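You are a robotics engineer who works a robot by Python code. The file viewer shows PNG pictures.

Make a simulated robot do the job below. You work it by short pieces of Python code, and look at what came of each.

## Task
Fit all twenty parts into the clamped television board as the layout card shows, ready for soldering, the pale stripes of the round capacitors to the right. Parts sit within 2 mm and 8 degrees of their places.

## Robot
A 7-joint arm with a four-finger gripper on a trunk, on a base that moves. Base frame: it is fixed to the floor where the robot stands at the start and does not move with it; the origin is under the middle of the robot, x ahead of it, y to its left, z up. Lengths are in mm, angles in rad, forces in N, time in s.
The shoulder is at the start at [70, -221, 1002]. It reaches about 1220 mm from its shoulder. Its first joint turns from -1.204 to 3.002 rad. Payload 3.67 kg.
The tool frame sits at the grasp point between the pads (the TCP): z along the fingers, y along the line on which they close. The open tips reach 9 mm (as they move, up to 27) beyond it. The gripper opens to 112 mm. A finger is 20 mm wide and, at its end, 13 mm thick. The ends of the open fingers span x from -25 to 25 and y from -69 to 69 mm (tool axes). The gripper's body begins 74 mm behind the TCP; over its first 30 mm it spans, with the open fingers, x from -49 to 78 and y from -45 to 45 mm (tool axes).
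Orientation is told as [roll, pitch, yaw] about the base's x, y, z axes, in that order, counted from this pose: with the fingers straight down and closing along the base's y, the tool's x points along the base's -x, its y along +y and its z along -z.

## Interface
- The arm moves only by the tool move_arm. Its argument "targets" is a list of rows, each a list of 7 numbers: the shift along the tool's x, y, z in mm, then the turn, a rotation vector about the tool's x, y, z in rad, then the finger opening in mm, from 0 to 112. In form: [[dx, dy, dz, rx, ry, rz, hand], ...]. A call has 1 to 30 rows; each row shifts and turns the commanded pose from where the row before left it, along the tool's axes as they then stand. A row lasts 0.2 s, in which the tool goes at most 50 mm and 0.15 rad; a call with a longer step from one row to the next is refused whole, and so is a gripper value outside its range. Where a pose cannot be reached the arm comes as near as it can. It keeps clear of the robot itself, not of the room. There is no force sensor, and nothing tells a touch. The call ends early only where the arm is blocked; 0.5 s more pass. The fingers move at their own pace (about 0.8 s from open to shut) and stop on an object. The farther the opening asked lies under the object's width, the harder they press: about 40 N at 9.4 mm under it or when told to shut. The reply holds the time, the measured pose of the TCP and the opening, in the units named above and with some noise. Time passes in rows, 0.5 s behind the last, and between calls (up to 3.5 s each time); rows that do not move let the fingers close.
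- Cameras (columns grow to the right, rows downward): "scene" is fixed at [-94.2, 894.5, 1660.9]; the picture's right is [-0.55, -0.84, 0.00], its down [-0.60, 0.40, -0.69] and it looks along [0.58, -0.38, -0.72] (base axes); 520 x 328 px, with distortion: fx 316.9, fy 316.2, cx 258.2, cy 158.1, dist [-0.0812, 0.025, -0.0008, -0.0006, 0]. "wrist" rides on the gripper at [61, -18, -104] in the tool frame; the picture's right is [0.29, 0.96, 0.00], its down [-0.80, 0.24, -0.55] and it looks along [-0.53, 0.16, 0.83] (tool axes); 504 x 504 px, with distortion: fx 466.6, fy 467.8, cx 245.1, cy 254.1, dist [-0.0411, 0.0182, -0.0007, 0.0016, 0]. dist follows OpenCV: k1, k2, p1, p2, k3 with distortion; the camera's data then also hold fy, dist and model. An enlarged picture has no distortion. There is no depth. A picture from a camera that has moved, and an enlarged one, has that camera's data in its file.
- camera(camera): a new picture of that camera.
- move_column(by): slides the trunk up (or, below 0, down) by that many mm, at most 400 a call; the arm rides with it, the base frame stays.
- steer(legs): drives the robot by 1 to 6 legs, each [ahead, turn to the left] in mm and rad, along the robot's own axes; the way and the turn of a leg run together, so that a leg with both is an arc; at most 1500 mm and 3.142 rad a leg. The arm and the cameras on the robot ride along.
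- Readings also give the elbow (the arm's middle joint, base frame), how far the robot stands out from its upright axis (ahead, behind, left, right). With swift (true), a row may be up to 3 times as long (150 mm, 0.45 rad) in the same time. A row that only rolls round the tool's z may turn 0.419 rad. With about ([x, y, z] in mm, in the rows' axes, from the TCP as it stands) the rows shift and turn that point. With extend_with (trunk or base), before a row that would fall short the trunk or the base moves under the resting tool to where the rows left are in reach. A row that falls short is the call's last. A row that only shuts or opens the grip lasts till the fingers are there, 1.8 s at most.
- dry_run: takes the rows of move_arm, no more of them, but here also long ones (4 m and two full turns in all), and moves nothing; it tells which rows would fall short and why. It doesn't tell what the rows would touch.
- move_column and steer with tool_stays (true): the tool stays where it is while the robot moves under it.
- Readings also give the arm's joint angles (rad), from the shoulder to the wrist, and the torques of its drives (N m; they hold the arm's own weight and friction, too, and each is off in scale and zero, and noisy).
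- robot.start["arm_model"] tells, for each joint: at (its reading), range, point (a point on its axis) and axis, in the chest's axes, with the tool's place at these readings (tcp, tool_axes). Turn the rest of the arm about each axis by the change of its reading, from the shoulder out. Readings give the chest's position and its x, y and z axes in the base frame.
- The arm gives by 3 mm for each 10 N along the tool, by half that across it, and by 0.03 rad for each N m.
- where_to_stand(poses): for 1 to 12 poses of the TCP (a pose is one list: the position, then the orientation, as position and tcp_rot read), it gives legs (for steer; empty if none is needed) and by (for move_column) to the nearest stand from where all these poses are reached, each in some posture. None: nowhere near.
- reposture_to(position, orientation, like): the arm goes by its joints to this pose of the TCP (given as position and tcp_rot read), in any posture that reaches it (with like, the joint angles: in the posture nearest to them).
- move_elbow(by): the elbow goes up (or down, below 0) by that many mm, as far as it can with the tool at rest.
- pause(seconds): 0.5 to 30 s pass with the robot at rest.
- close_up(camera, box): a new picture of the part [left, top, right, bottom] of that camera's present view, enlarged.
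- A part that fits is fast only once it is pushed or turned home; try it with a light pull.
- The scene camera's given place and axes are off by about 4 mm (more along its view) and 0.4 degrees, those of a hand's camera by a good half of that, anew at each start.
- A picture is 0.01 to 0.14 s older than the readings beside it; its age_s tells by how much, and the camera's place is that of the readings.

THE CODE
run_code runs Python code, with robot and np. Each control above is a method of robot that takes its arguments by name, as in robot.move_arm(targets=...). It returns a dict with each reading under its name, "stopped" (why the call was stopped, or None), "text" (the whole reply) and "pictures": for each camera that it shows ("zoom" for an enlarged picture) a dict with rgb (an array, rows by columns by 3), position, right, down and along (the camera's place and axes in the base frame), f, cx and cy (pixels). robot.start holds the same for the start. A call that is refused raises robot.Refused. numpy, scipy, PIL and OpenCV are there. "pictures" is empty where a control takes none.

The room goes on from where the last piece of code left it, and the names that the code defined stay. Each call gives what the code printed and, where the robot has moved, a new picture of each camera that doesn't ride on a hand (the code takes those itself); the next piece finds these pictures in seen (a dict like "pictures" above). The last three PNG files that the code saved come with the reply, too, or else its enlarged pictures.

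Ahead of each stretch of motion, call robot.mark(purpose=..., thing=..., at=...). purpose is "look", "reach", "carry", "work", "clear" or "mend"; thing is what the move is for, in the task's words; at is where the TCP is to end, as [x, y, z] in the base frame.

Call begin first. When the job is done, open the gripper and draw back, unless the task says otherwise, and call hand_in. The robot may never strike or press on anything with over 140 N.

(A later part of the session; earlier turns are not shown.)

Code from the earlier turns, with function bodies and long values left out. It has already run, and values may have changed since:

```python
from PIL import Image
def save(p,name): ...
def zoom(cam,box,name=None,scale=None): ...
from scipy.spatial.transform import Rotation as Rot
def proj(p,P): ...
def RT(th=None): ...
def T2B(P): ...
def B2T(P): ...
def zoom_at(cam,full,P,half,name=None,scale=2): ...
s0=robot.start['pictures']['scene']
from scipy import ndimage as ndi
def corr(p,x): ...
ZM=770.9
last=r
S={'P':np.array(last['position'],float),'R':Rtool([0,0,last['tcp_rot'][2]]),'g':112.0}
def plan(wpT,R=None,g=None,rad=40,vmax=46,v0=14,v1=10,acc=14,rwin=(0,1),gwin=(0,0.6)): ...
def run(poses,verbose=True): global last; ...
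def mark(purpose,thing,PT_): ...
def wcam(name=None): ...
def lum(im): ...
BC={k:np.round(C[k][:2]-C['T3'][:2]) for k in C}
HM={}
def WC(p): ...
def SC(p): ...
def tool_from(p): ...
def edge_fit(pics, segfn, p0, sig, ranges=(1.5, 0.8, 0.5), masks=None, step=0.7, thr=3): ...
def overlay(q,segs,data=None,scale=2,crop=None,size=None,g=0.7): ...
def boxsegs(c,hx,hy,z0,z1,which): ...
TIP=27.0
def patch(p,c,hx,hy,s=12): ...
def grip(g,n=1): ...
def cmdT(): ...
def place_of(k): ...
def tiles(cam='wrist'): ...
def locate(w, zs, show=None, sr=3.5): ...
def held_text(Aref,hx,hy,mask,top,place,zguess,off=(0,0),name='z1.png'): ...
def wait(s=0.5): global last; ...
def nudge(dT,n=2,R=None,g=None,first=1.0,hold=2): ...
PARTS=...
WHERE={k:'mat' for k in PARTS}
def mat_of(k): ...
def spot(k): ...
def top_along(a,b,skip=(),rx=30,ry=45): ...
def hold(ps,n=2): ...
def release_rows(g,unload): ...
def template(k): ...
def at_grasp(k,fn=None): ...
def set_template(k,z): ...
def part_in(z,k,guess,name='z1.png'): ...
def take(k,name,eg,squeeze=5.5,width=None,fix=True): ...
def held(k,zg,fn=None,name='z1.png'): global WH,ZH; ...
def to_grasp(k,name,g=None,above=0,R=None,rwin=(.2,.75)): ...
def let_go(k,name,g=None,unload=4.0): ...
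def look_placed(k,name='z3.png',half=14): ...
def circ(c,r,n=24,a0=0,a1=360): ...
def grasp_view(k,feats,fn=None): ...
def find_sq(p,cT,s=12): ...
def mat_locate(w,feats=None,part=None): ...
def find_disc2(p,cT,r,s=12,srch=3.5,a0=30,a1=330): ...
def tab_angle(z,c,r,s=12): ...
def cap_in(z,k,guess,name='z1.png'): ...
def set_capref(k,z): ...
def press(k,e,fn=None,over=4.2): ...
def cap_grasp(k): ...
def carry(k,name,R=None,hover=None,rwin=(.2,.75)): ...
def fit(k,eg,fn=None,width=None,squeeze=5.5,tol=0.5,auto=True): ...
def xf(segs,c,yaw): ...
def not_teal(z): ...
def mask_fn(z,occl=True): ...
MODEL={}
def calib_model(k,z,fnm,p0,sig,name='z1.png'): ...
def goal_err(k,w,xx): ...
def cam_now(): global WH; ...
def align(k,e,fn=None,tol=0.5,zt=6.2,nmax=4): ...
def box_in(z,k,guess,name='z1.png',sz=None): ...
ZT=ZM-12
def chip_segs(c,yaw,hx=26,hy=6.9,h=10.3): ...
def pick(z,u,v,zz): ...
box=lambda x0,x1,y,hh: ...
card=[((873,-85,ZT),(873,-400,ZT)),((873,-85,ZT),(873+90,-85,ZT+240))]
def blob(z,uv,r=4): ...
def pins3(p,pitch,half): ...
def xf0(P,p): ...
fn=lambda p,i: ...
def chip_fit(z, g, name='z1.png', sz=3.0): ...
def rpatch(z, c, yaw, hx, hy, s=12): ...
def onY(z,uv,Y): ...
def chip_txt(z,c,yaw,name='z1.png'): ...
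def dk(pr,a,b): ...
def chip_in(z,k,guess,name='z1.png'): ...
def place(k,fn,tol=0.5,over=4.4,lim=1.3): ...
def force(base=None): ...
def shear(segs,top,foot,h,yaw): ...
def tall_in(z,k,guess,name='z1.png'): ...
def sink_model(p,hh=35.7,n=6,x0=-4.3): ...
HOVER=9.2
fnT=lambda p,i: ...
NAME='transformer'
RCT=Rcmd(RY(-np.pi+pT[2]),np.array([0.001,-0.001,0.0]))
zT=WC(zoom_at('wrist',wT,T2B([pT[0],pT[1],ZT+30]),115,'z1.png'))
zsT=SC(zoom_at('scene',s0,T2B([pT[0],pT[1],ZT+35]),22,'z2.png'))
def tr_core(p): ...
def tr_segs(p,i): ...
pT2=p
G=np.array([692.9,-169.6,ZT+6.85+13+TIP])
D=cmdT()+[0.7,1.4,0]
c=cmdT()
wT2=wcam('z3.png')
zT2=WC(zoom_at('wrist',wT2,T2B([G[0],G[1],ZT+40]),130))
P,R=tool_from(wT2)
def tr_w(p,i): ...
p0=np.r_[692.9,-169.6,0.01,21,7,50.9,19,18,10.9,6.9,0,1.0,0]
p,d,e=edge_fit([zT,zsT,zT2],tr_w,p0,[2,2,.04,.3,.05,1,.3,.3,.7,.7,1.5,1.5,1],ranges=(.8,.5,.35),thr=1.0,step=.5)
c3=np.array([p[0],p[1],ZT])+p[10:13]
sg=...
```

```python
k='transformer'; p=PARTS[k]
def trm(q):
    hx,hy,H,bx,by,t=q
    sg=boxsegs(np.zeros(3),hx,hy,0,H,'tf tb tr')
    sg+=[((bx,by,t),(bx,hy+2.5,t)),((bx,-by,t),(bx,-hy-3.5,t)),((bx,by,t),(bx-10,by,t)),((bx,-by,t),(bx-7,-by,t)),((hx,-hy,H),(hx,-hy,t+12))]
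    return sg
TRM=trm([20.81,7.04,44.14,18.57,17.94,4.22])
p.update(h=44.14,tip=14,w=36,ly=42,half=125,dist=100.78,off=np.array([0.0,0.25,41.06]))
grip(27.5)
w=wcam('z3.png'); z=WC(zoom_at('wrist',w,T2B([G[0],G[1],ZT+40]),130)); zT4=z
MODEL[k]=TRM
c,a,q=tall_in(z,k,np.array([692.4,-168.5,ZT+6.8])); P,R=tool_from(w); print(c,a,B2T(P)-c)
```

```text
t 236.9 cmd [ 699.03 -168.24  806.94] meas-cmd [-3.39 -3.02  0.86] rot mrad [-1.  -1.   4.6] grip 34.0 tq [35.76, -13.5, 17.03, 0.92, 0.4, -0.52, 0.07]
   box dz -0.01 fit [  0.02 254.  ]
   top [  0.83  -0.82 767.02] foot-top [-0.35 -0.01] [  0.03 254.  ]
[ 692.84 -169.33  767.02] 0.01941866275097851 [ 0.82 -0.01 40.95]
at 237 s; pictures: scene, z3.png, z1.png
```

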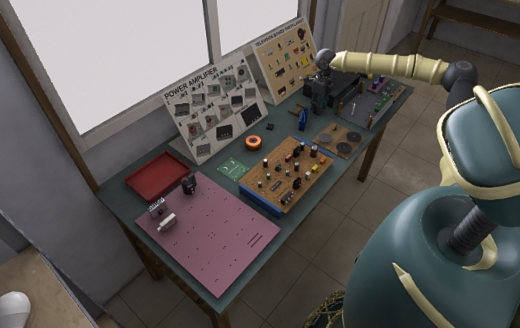

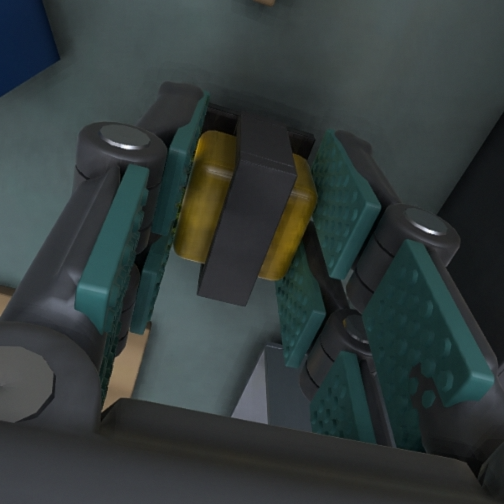

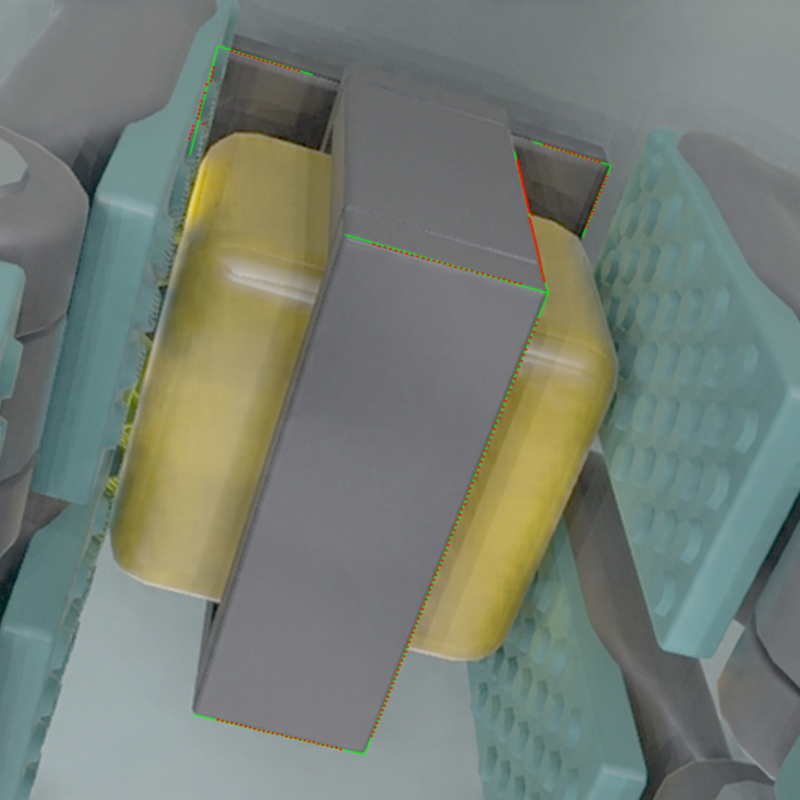

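```python
def trm(q):
    hx,hy,H,bx,by,t=q
    sg=boxsegs(np.zeros(3),hx,hy,0,H,'tf tb tr')
    sg+=[((bx,by-2.5,t),(bx,hy+2.5,t)),((bx,-by,t),(bx,-hy-3.5,t)),((bx,-by,t),(bx-7,-by,t)),((hx,-hy,H),(hx,-hy,t+12))]
    return sg
TRM=trm([20.81,7.04,44.14,18.27,17.94,4.22]); MODEL[k]=TRM
c,a,q=tall_in(zT4,k,np.array([692.4,-168.5,ZT+6.8])); print(c,a)
MODEL[k]=xf(TRM,np.zeros(3),np.pi/2); PARTS[k]['off']=np.array([0.0,0.6,41.0])
carry(k,NAME)
e,a=held(k,HOVER,tall_in)
save(WH[0],'z3.png')
```

```text
box dz -0.01 fit [  0.02 233.  ]
   top [  0.82  -0.81 767.03] foot-top [-0.02  0.02] [  0.03 233.  ]
[ 693.2  -169.29  767.03] 0.020142956188222226
t 242.0 cmd [548.87 163.96 850.57] meas-cmd [-3.72 -0.02  1.23] rot mrad [-2.  -1.  -3.1] grip 34.0 tq [34.29, -8.84, 15.88, -0.27, 0.15, -0.7, 0.18]
  located n 33 med 0.017 corr [-0.44  0.25 -0.75] [ 1.6 -0.2  1.5] sd [0.15 0.31 0.08] [1.9 0.9 0.3]
   box dz 0.01 fit [  0.04 233.  ]
   top [  0.26   0.05 809.1 ] foot-top [-0.5   0.37] [  0.05 233.  ]
  part-place [-0.29  0.46  9.43] yaw mrad -18.7 q 0.053 | in hand [ 0.58 -0.63  0.19] true-cmd [-4.21 -1.42 -0.28] tilt [-2.5  0.6 -6.1]
at 242 s; pictures: scene, z1.png, z3.png
```

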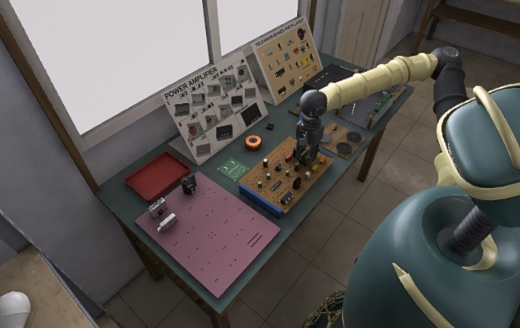

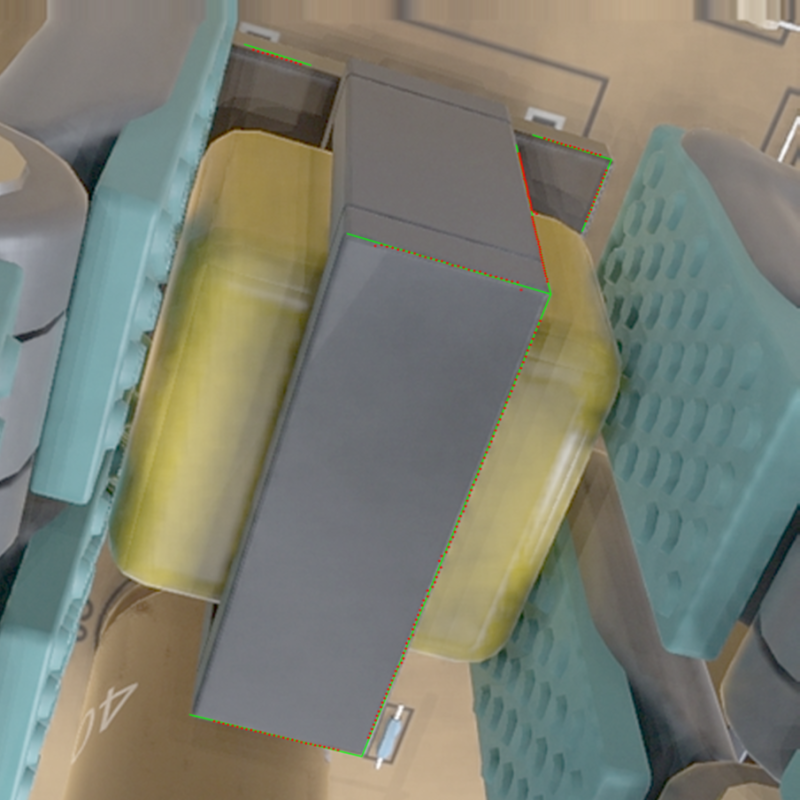

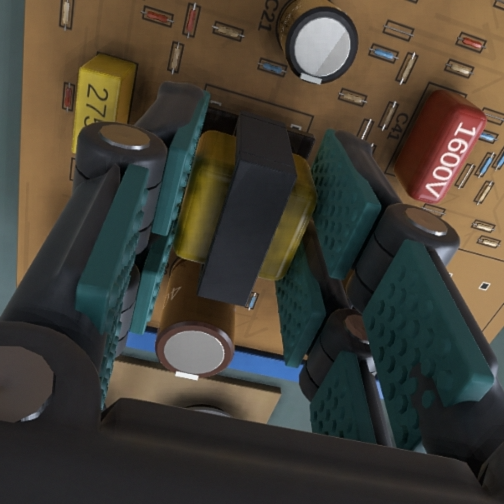

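```python
pl=place_of('T1'); w,xx=WH
zs=SC(zoom_at('scene',s0,T2B(pl+[0,12,6]),12)); 
sg=[]
for sx in(-14,14):
    for sy in(-15,15):
        q=pl+e+RT(a)@[sx,sy,0]; sg.append((q,q-[0,0,6.8]))
sg+=xf(boxsegs(np.zeros(3),18,19,0,4.2,'tf tl bf bl'),pl+e,a)
Image.fromarray(np.vstack([overlay(zs,[],None,1.7,g=0.5),overlay(zs,sg,None,1.7,g=0.5)])).save('z2.png')
z=corr(WC(zoom_at('wrist',w,T2B(pl+[0,15,10]),65)),xx)
Image.fromarray(overlay(z,xf(boxsegs(np.zeros(3),18,19,0,4.2,'tl tb bl'),pl+e,a),None,2,g=0.5)).save('z3.png')
for i in range(2):
    e_,a_=held(k,HOVER,tall_in)
```

```text
located n 33 med 0.016 corr [-0.44  0.25 -0.75] [ 1.6 -0.2  1.5] sd [0.15 0.31 0.08] [1.9 0.9 0.3]
   box dz 0.01 fit [  0.04 233.  ]
   top [  0.26   0.05 809.1 ] foot-top [-0.5   0.36] [  0.05 233.  ]
  part-place [-0.29  0.45  9.43] yaw mrad -18.6 q 0.053 | in hand [ 0.57 -0.63  0.19] true-cmd [-4.21 -1.43 -0.27] tilt [-2.5  0.6 -6.1]
  located n 33 med 0.015 corr [-0.44  0.26 -0.75] [ 1.5 -0.2  1.5] sd [0.15 0.31 0.08] [1.9 0.9 0.3]
   box dz 0.01 fit [  0.04 233.  ]
   top [  0.27   0.05 809.1 ] foot-top [-0.5   0.35] [  0.05 233.  ]
  part-place [-0.29  0.45  9.43] yaw mrad -18.5 q 0.054 | in hand [ 0.58 -0.61  0.19] true-cmd [-4.21 -1.42 -0.28] tilt [-2.5  0.6 -6.1]
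at 242 s; pictures: z2.png, z3.png, z1.png
```

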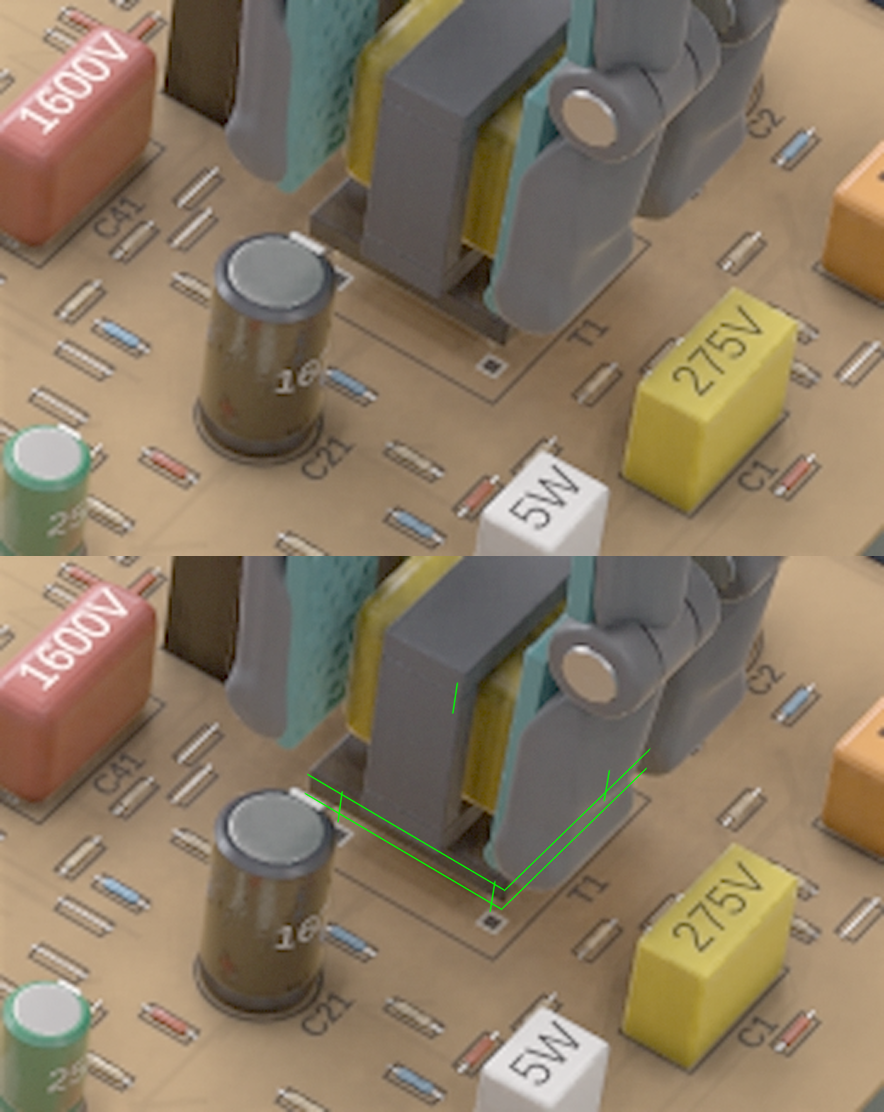

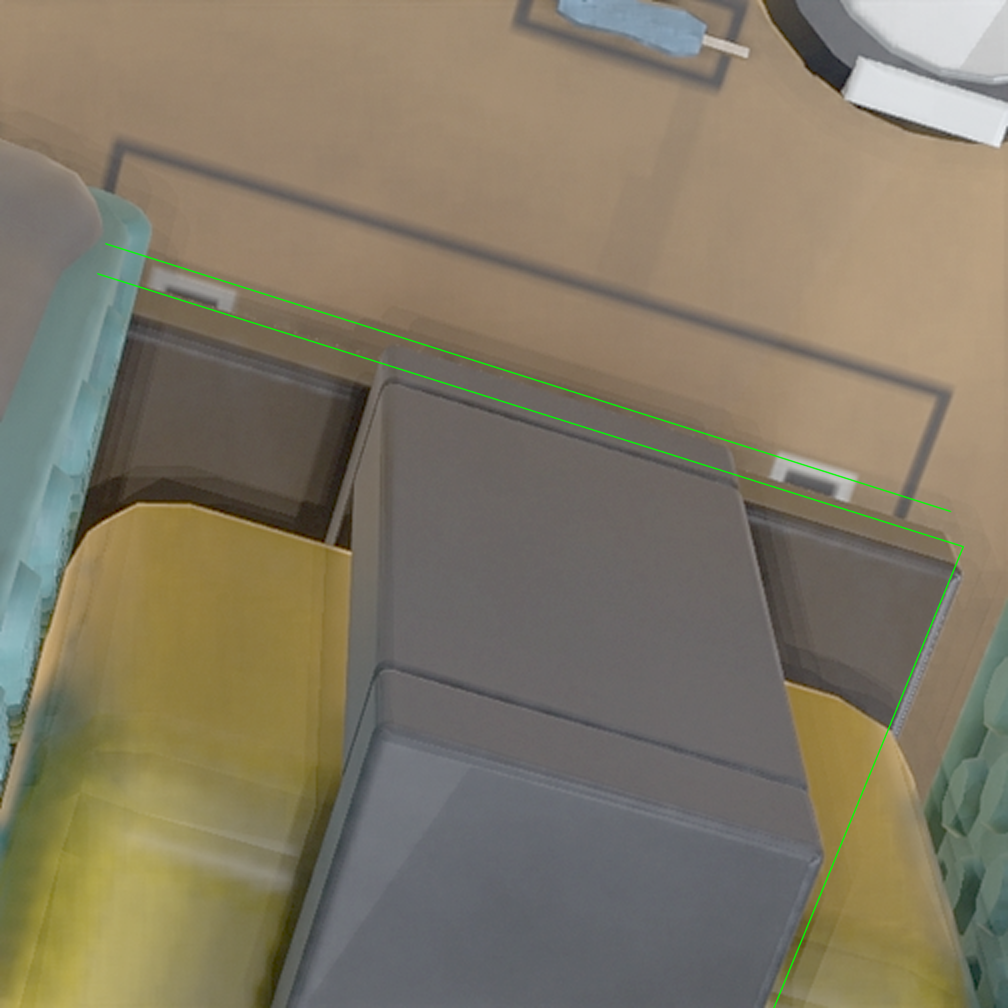

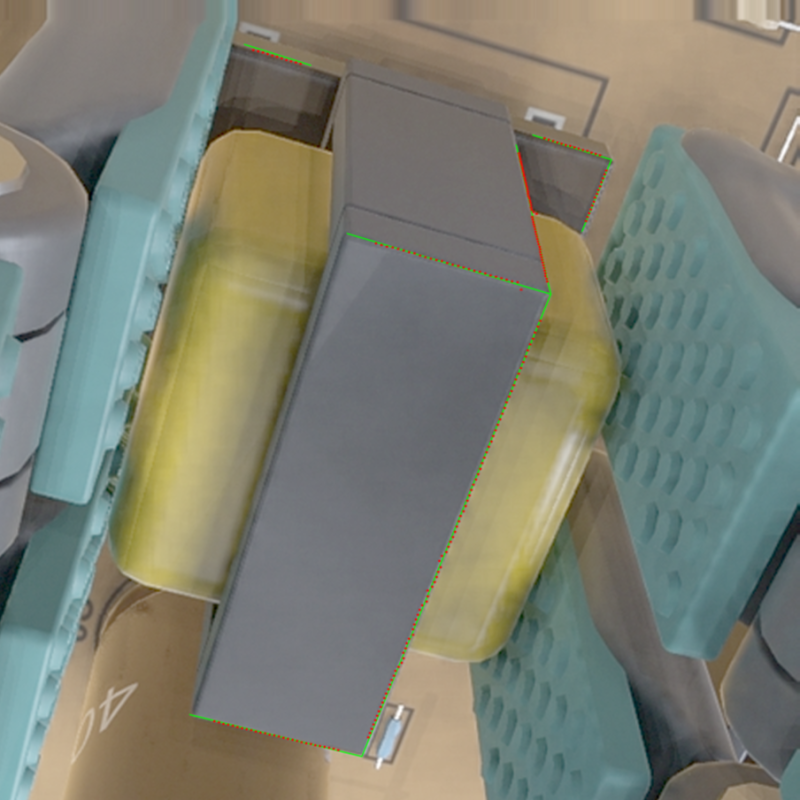

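```python
zF=z
def foot(x,i):
    sg=[((-16,18,4),(-9,18,4)),((9,18,4),(17.5,18,4)),((18,17.5,4),(18,11.5,4)),((7,21,5),(7,21,40)),((-6.5,21,0),(6.5,21,0)),((-6.5,21,44),(6.5,21,44)),((7,20,44),(7,13,44))]
    return shear(sg,pl+[x[0],x[1],9.43],x[2:4],44,x[4])
x,dat,ee=edge_fit([zF],foot,[0.2,0.1,-0.3,0.2,-0.01],[1,1,1,1,.02],ranges=(.5,.35,.25),step=.3,thr=1.0); print(x,ee,'foot',x[:2]+x[2:4]*1.12)
Image.fromarray(overlay(zF,foot(x,0),dat[0],2,g=0.5)).save('z1.png')
```

```text
[ 0.5  -0.19 -0.64  0.72 -0.01] (0.020564536484510745, 279) foot [-0.22  0.61]
at 242 s; pictures: z1.png
```

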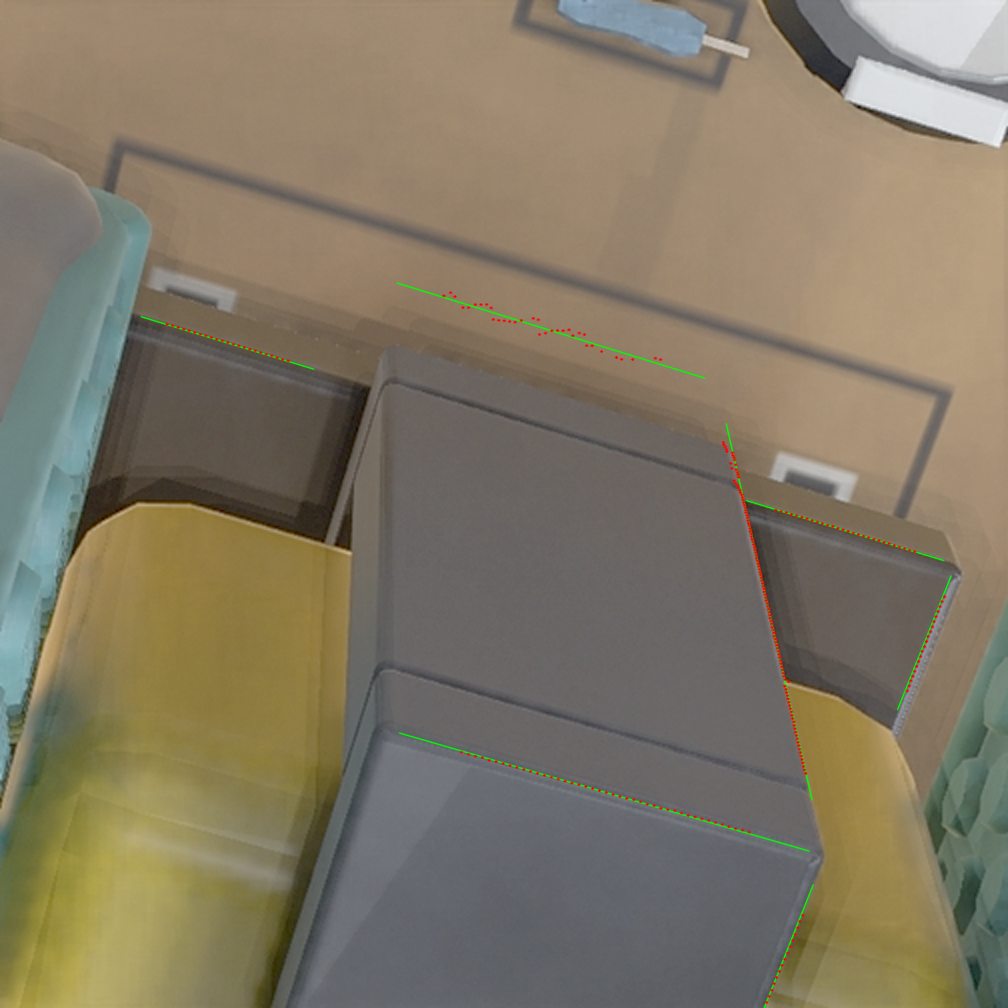

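```python
Rn=Rot.from_rotvec([0,0,0.009]).as_matrix()@S['R']
nudge([0.05,-0.5,-1.2],1,R=Rn,hold=3); tq0=np.array(last['joint torques'])
e,a=held(k,8.2,tall_in)
```

```text
t 242.9 cmd [548.92 163.46 849.37] meas-cmd [-3.37 -1.31 -0.67] rot mrad [ 0.   0.  -2.1] grip 34.0 tq [33.14, -8.99, 15.54, -0.16, 0.2, -0.67, 0.03]
  located n 33 med 0.017 corr [-0.6  -0.4  -0.17] [ 0.4 -0.4  1.7] sd [0.14 0.31 0.08] [1.9 0.9 0.3]
   box dz 0.0 fit [  0.06 233.  ]
   top [  0.42  -0.5  807.47] foot-top [-0.52  0.45] [  0.04 233.  ]
  part-place [-0.16  0.    7.81] yaw mrad -11.7 q 0.045 | in hand [ 0.61 -0.57  0.08] true-cmd [-4.1  -1.32 -0.81] tilt [-2.   1.   2.5]
at 243 s; pictures: scene, z1.png
```

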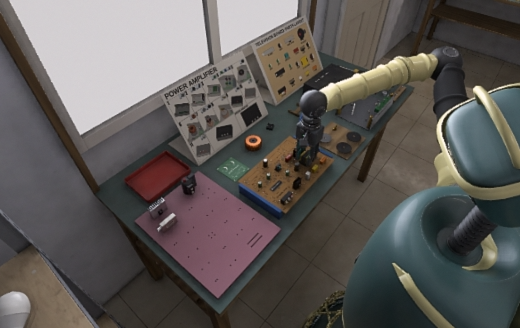

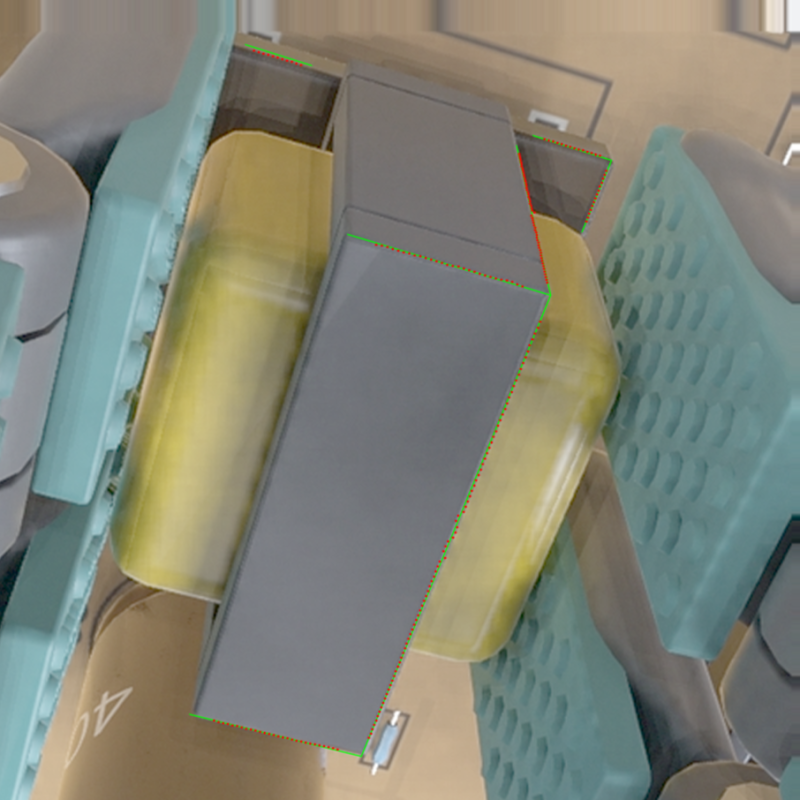

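```python
e,a=press(k,e,tall_in,over=5.2); print(force(tq0))
```

```text
t 244.4 cmd [548.92 163.46 836.36] meas-cmd [-4.44 -0.36  6.44] rot mrad [ 0.  -2.  -0.1] grip 34.0 tq [27.34, -8.63, 10.72, 0.37, 0.06, -0.67, 0.03]
  located n 35 med 0.016 corr [-0.46  0.56  1.02] [ 0.6 -1.1 -0.6] sd [0.1  0.14 0.06] [0.9 0.7 0.3]
   box dz 0.0 fit [  0.06 233.  ]
   top [ -0.18   0.1  799.65] foot-top [-0.37  0.25] [  0.04 233.  ]
  part-place [-0.59  0.38 -0.01] yaw mrad -10.5 q 0.045 | in hand [ 0.51 -0.29  0.1 ] true-cmd [-4.62 -0.67  4.39] tilt [-1.5 -1.3  3.8]
[-0.62  0.4  11.71]
at 244 s; pictures: scene, z1.png
```

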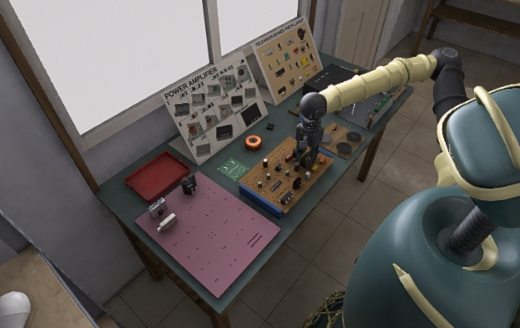

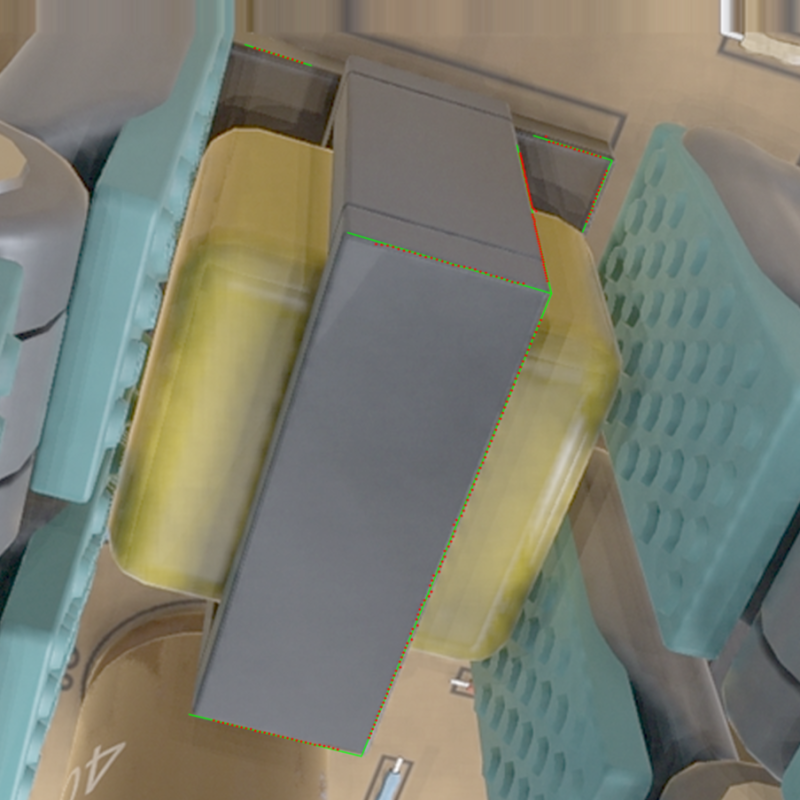

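```python
zs=SC(zoom_at('scene',s0,T2B(pl+[0,12,6]),12)); 
def plate(x,i): return xf([((-18,18,0),(-9,18,0)),((-18,18,4),(-9,18,4)),((-18,18,0),(-18,6,0)),((-18,18,4),(-18,12,4)),((-7,21,44),(7,21,44)),((7,21,44),(7,8,44)),((-7,21,44),(-7,8,44)),((7,21,40),(7,21,18))],pl+[-0.3,0.2,x[0]],-0.005)
x,dat,ee=edge_fit([zs],plate,[0],[2],ranges=(1,.6,.4),thr=1.0,step=.5); print(x,ee)
Image.fromarray(np.vstack([overlay(zs,[],None,1.7,g=0.5),overlay(zs,plate([0],0),None,1.7,g=0.5)])).save('z2.png')
```

```text
[-0.26] (0.05522321926271929, 177)
at 244 s; pictures: z2.png
```

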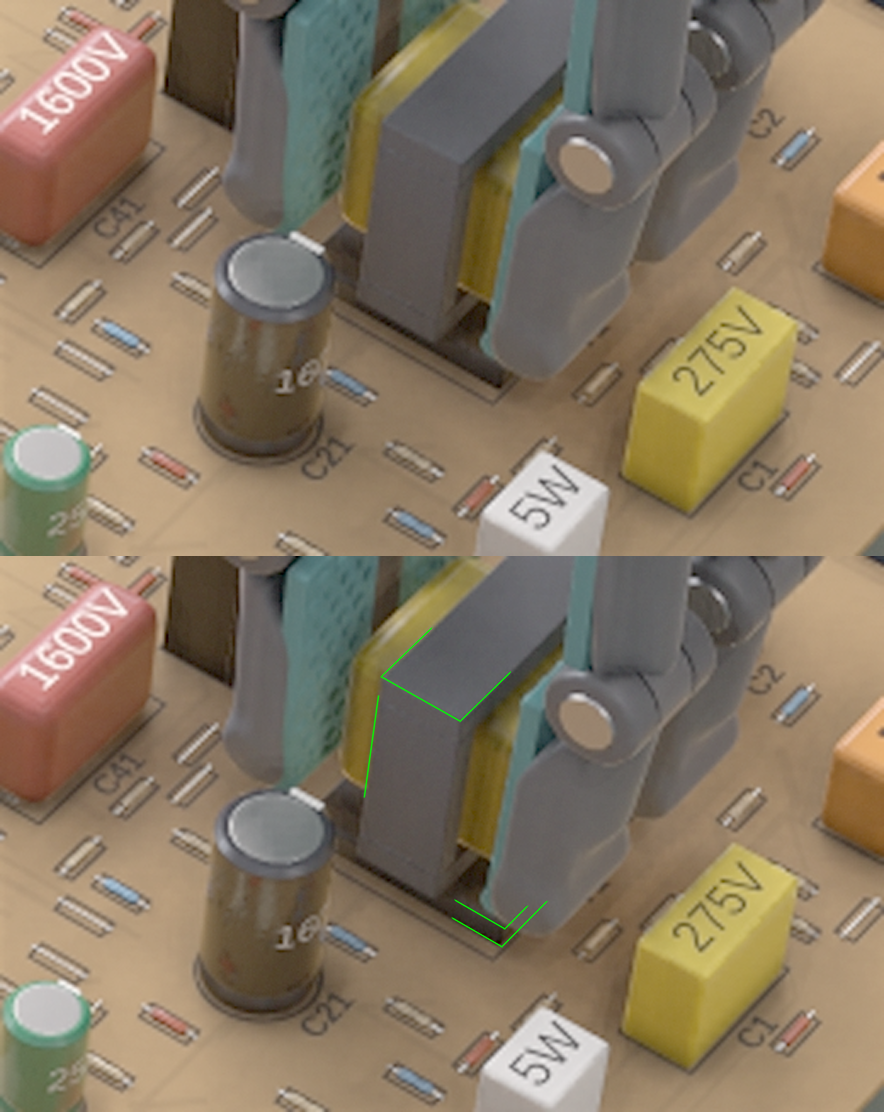

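```python
zs1=SC(zoom_at('scene',s0,T2B(mat_of('tuner')+[30,0,20]),22,'z1.png'))
zs2=SC(zoom_at('scene',s0,T2B(mat_of('flyback')+[0,0,30]),18)); Image.fromarray(overlay(zs2,[],None,2,g=0.5)).save('z2.png')
print(type(card), getattr(card,'shape',None))
zoom('scene',[255,20,325,110],'z3.png',2)
```

```text
<class 'list'> None
at 244 s; pictures: z1.png, z2.png, z3.png
```

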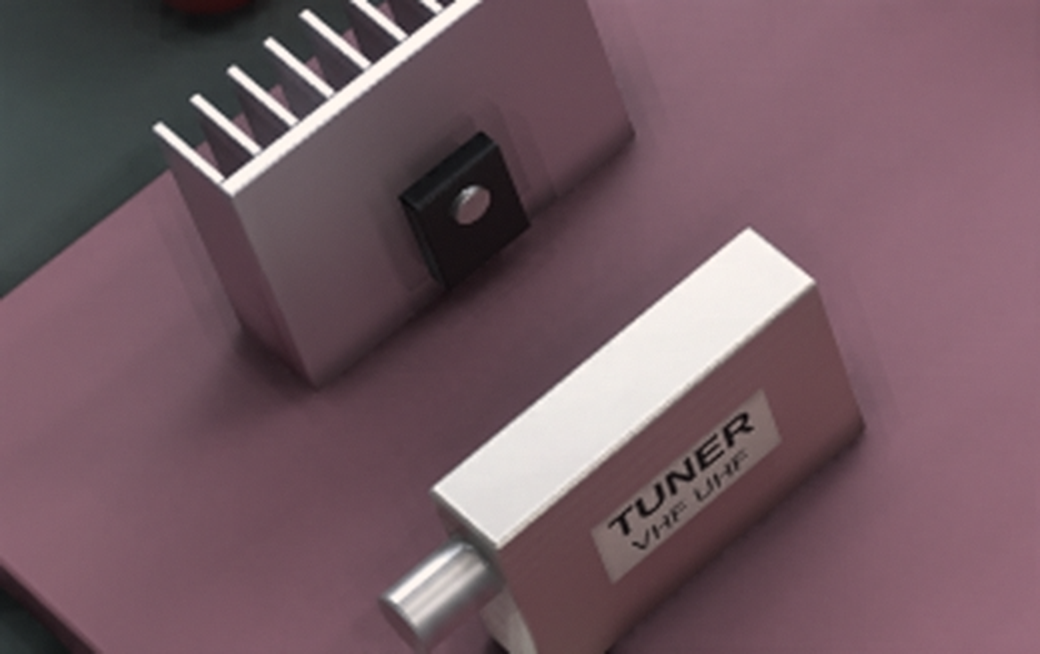

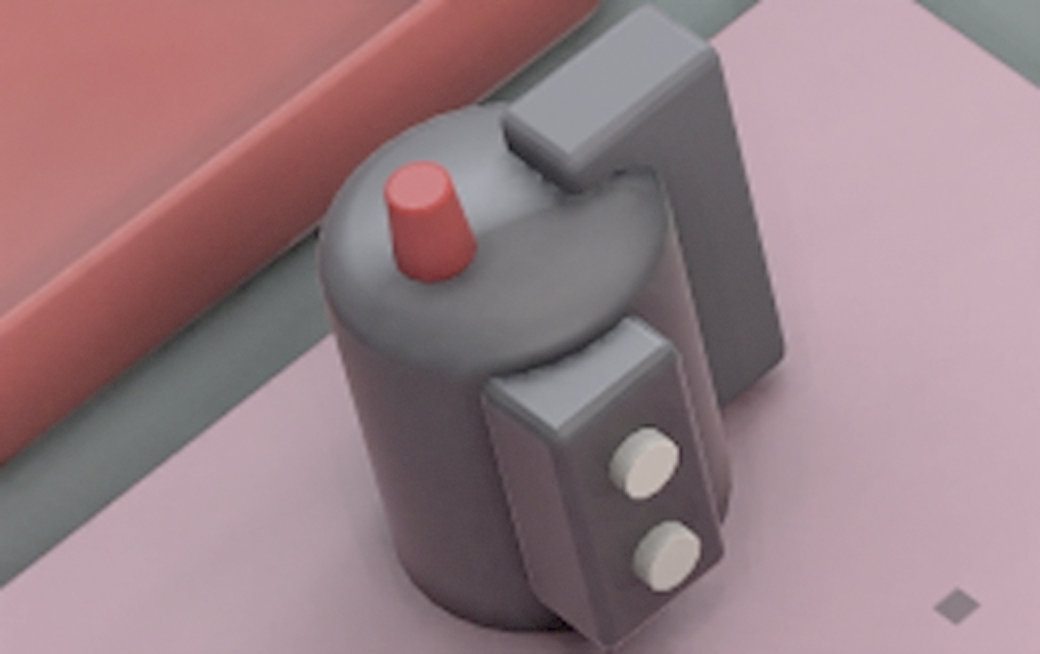

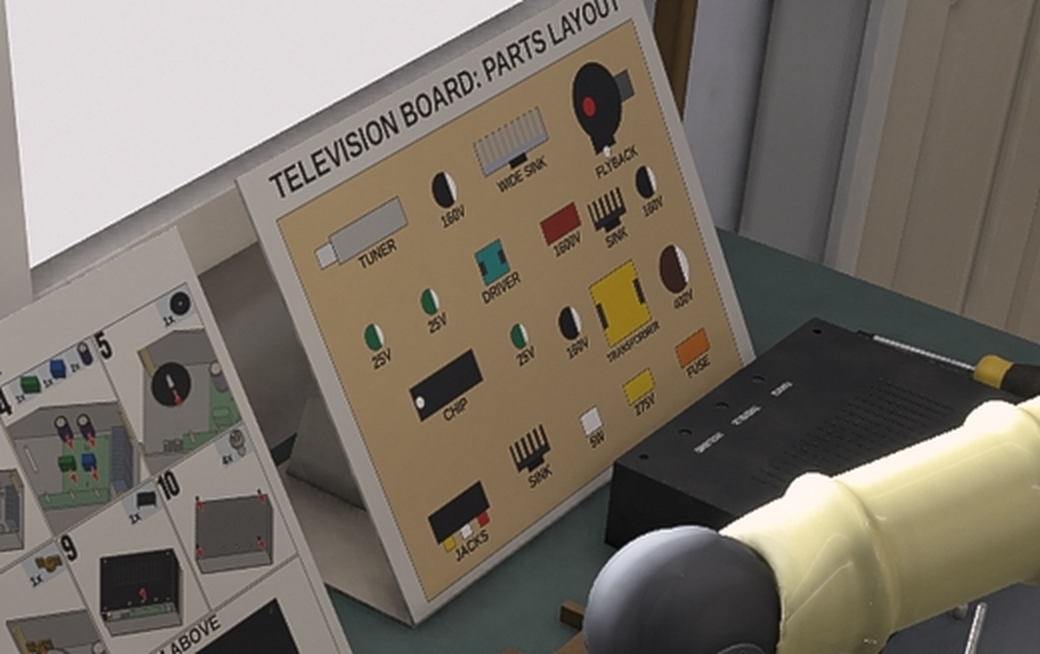

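```python
let_go(k,NAME,g=42,unload=5.0)
k='tuner'; NAME='tuner'; PARTS[k]['half']=150
G=to_grasp(k,NAME); w=wcam('z3.png'); xx=mat_locate(w)
z=corr(WC(zoom_at('wrist',w,T2B(mat_of(k)+[0,0,30]),150)),xx); eg=goal_err(k,w,xx)
Image.fromarray(overlay(z,boxsegs(mat_of(k),7.3,28,ZM,ZM+38.2,'tf tb tl tr bl vfl vbl'),None,2,g=0.8)).save('z1.png')
look_placed('transformer','z2.png',18)
```

```text
t 250.2 cmd [741.05 650.99 819.99] meas-cmd [-3.01  0.56 -0.59] rot mrad [ 0.   0.  -1.1] grip 23.7 tq [50.76, 6.21, 16.01, -2.13, 0.15, -0.81, 0.12]
  mat corr ['160Vc'] [-0.01  0.83 -0.43] [ 0.24  0.   -0.07] true-cmd [-3.76 -0.96 -1.62] res [ 0. -0.]
  tool-goal [ 0.54  0.04 -0.92]
at 250 s; pictures: scene, z3.png, z1.png, z2.png
```

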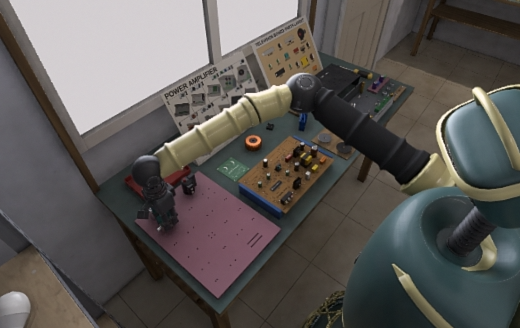

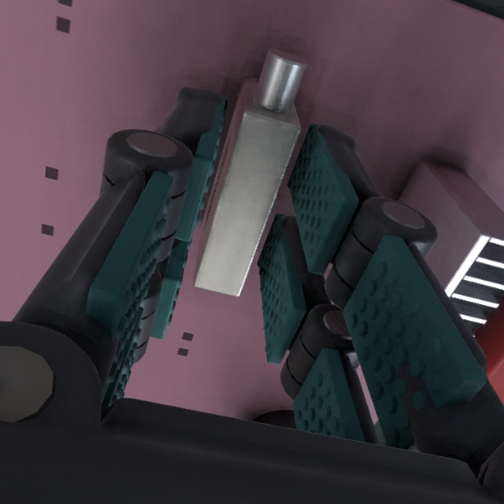

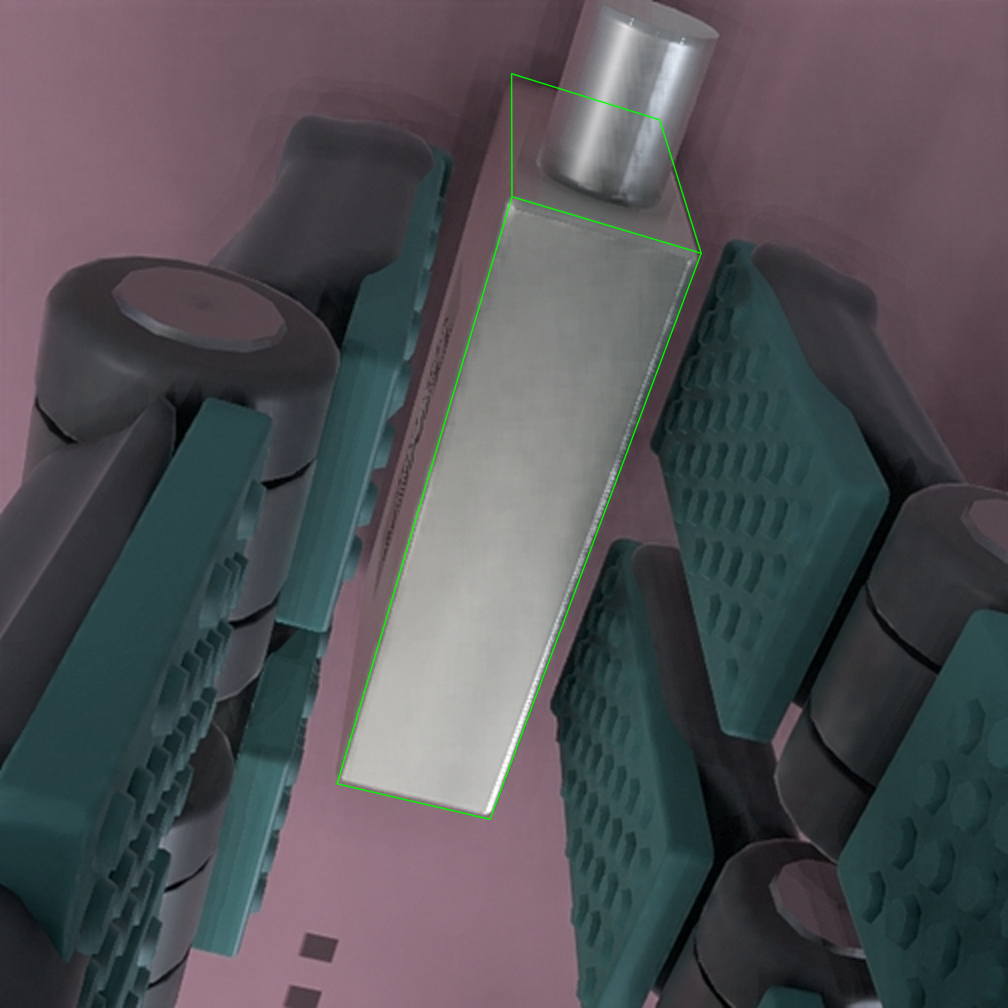

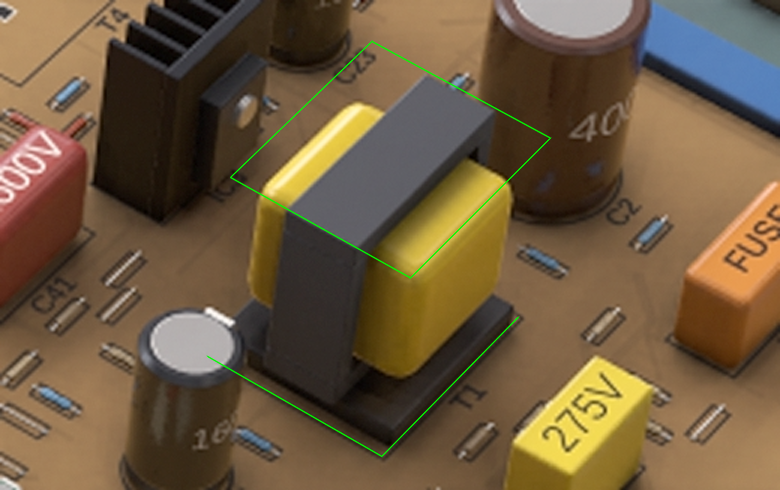

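```python
W=WC(w)
for kk in ['160Vc','sinkA','400V']:
    p=PARTS[kk]
    for j in HM:
        if j.split('_')[0]==p['k']:
            c=mat_of(kk)+np.r_[HM[j]-BC[p['k']],0]; uv=proj(W,T2B(c))[0]; zz=WC(zoom_at('wrist',w,T2B(c),50))
            try: q=find_sq(zz,c)
            except Exception as ex: q=repr(ex)
            print(kk,c,uv,q)
```

```text
160Vc [673.57 683.74 771.29] [65.99 -6.01] None
160Vc [673.57 676.24 771.29] [63.71 21.5 ] [673.45 675.27 771.29]
sinkA [673.57 626.99 771.29] [ 51.9  170.08] None
sinkA [673.57 602.99 771.29] [ 47.74 226.83] None
400V [736.75 564.99 771.29] [188.33 333.65] None
400V [736.75 554.99 771.29] [183.5  349.22] None
at 250 s; pictures: 1650_zoom.png, 1651_zoom.png, 1652_zoom.png
```

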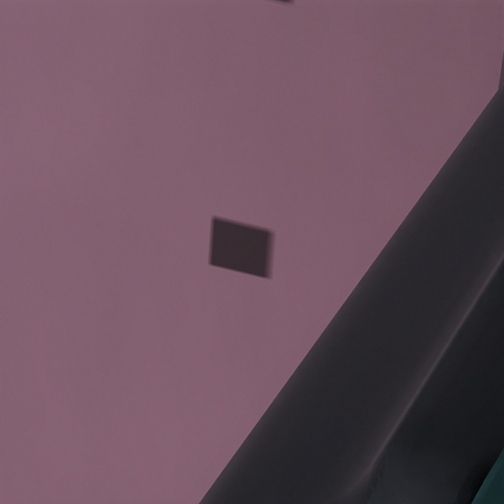

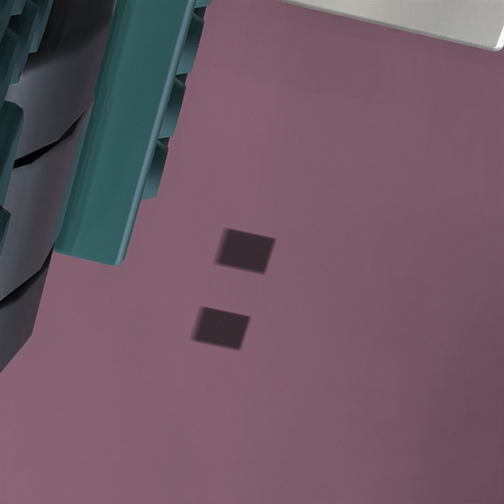

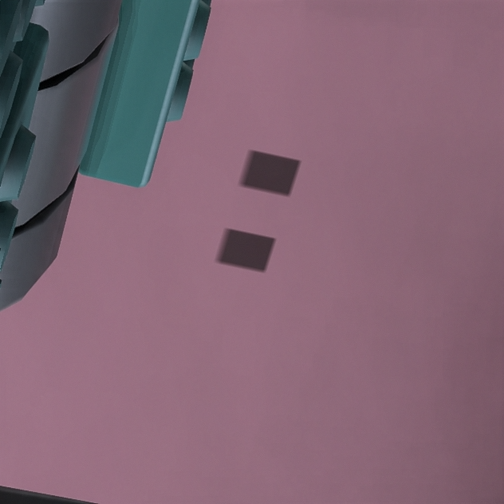

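```python
def find_sq(p,cT,s=12):
    R=5.5; im=lum(patch(p,cT,R,R,s)); bg=np.percentile(im,70); lo=np.percentile(im,2)
    if bg-lo<8: return None
    lab,n=ndi.label(im<(bg+lo)/2); cs=np.array(ndi.center_of_mass(lab>0,lab,range(1,n+1))); ar=ndi.sum(lab>0,lab,range(1,n+1))/s/s
    d=np.linalg.norm(cs-(R*s-.5),axis=1)/s+100*((ar<7)|(ar>32)); i=d.argmin()
    if d[i]>3: return None
    return np.array([cT[0]+R-(cs[i,0]+.5)/s,cT[1]+R-(cs[i,1]+.5)/s,cT[2]])
xx=mat_locate(w)
z=corr(WC(zoom_at('wrist',w,T2B(mat_of(k)+[0,0,30]),150)),xx); eg=goal_err(k,w,xx)
def tun_model(p,hh=38.2):
    x0,x1,y0,y1,xf0,yc=p
    return [((x0,y0+1,hh),(x0,y1-1,hh)),((x1,y0+1,hh),(x1,y1-1,hh)),((x0+1,y0,hh),(x1-1,y0,hh)),((x0+1,y1,hh),(x1-1,y1,hh)),((xf0,y1-1,0),(xf0,y1-16,0)),((-3,yc,30),(3,yc,30))][:5]
calib_model(k,z,tun_model,[-7,7,-27.8,27.8,-7,40],[.6,.6,.6,.6,.6,1])
```

```text
mat corr ['160Vc', 'sinkA', 'sinkA', '400V', '400V'] [-0.08  0.77 -0.73] [0.62 0.55 0.77] true-cmd [-3.83 -1.02 -1.91] res [ 0.04  0.04 -0.09  0.   -0.08 -0.02  0.06 -0.05  0.06  0.01]
  tool-goal [ 0.47 -0.02 -1.21]
  model [ -7.19   6.9  -27.29  28.18  -7.64  40.  ] [  0.03 292.  ]
   box dz -0.0 fit [  0.04 290.  ]
  self check [ 0.    0.01 -0.  ] 4.0
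at 250 s; pictures: z1.png
```

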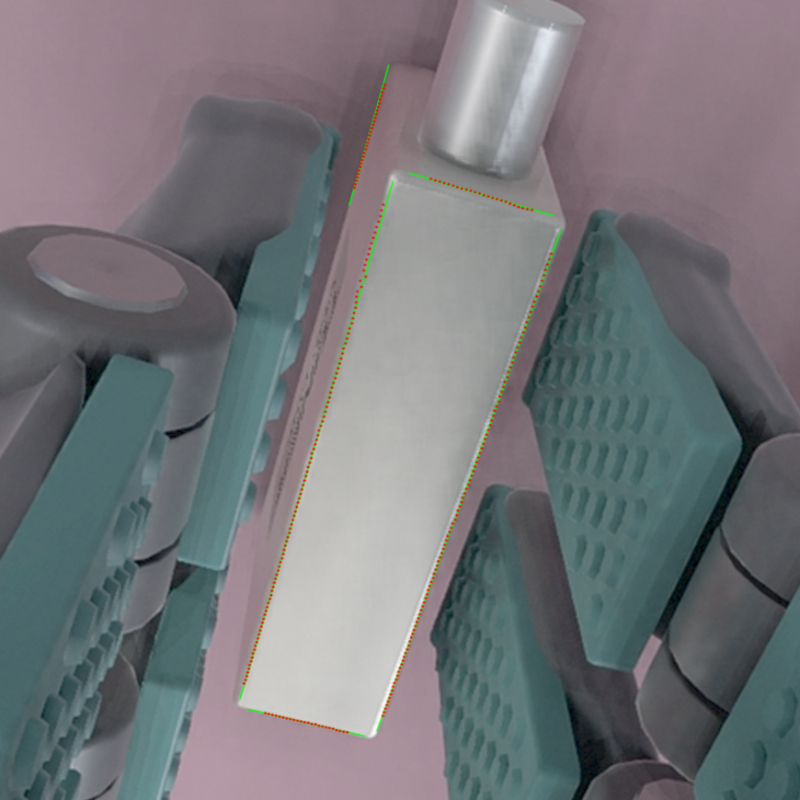

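```python
def tun_model(p,hh=38.2):
    x0,x1,y0,y1,xf0,yb=p
    return [((x0,y0+1,hh),(x0,y1-1,hh)),((x1,y0+1,hh),(x1,y1-1,hh)),((x0+1,y0,hh),(x1-1,y0,hh)),((x0+1,y1,hh),(x1-1,y1,hh)),((xf0,y1-1,0),(xf0,y1-8,0)),((-6.8,yb,0),(-3,yb,0))]
calib_model(k,z,tun_model,[-7.19,6.9,-27.29,28.18,-7.6,28.1],[.6,.6,.6,.6,.6,.4],'z2.png')
take(k,NAME,eg,width=15,squeeze=6.5); print(PARTS[k]['dist'],104+PARTS[k]['off'][2]-PARTS[k]['h'])
carry(k,NAME); tq0=np.array(last['joint torques']); e,a=held(k,HOVER,tall_in); save(WH[0],'z3.png')
```

```text
model [ -7.19   6.9  -27.3   28.18  -7.57  27.73] [  0.03 281.  ]
   box dz -0.0 fit [  0.03 281.  ]
  self check [-0.  0. -0.] 4.4
t 251.1 cmd [741.05 650.99 819.99] meas-cmd [-3.27  1.06 -0.79] rot mrad [ 0.   0.  -1.1] grip 15.0 tq [50.42, 5.9, 16.39, -1.75, 0.2, -0.82, 0.06]
112.43839755694994 112.58656156157137
t 254.5 cmd [655.87 329.34 856.35] meas-cmd [-3.77 -0.61 -0.25] rot mrad [ 1.  -2.   0.9] grip 15.0 tq [44.28, -2.27, 17.1, -1.67, 0.17, -0.72, 0.1]
  located n 30 med 0.02 corr [ 0.11 -1.16 -0.83] [ 2.4 -0.6  1.1] sd [0.42 0.13 0.22] [1.1 2.6 0.3]
   box dz -0.0 fit [  0.05 254.  ]
   top [  0.09  -0.4  808.68] foot-top [-0.37  0.23] [  0.06 256.  ]
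  part-place [-0.33 -0.14  9.02] yaw mrad 1.7 q 0.058 | in hand [-0.02 -0.34  0.07] true-cmd [-4.85 -1.73 -0.81] tilt [-0.9  1.1 -2.1]
at 254 s; pictures: scene, z2.png, z1.png, z3.png
```

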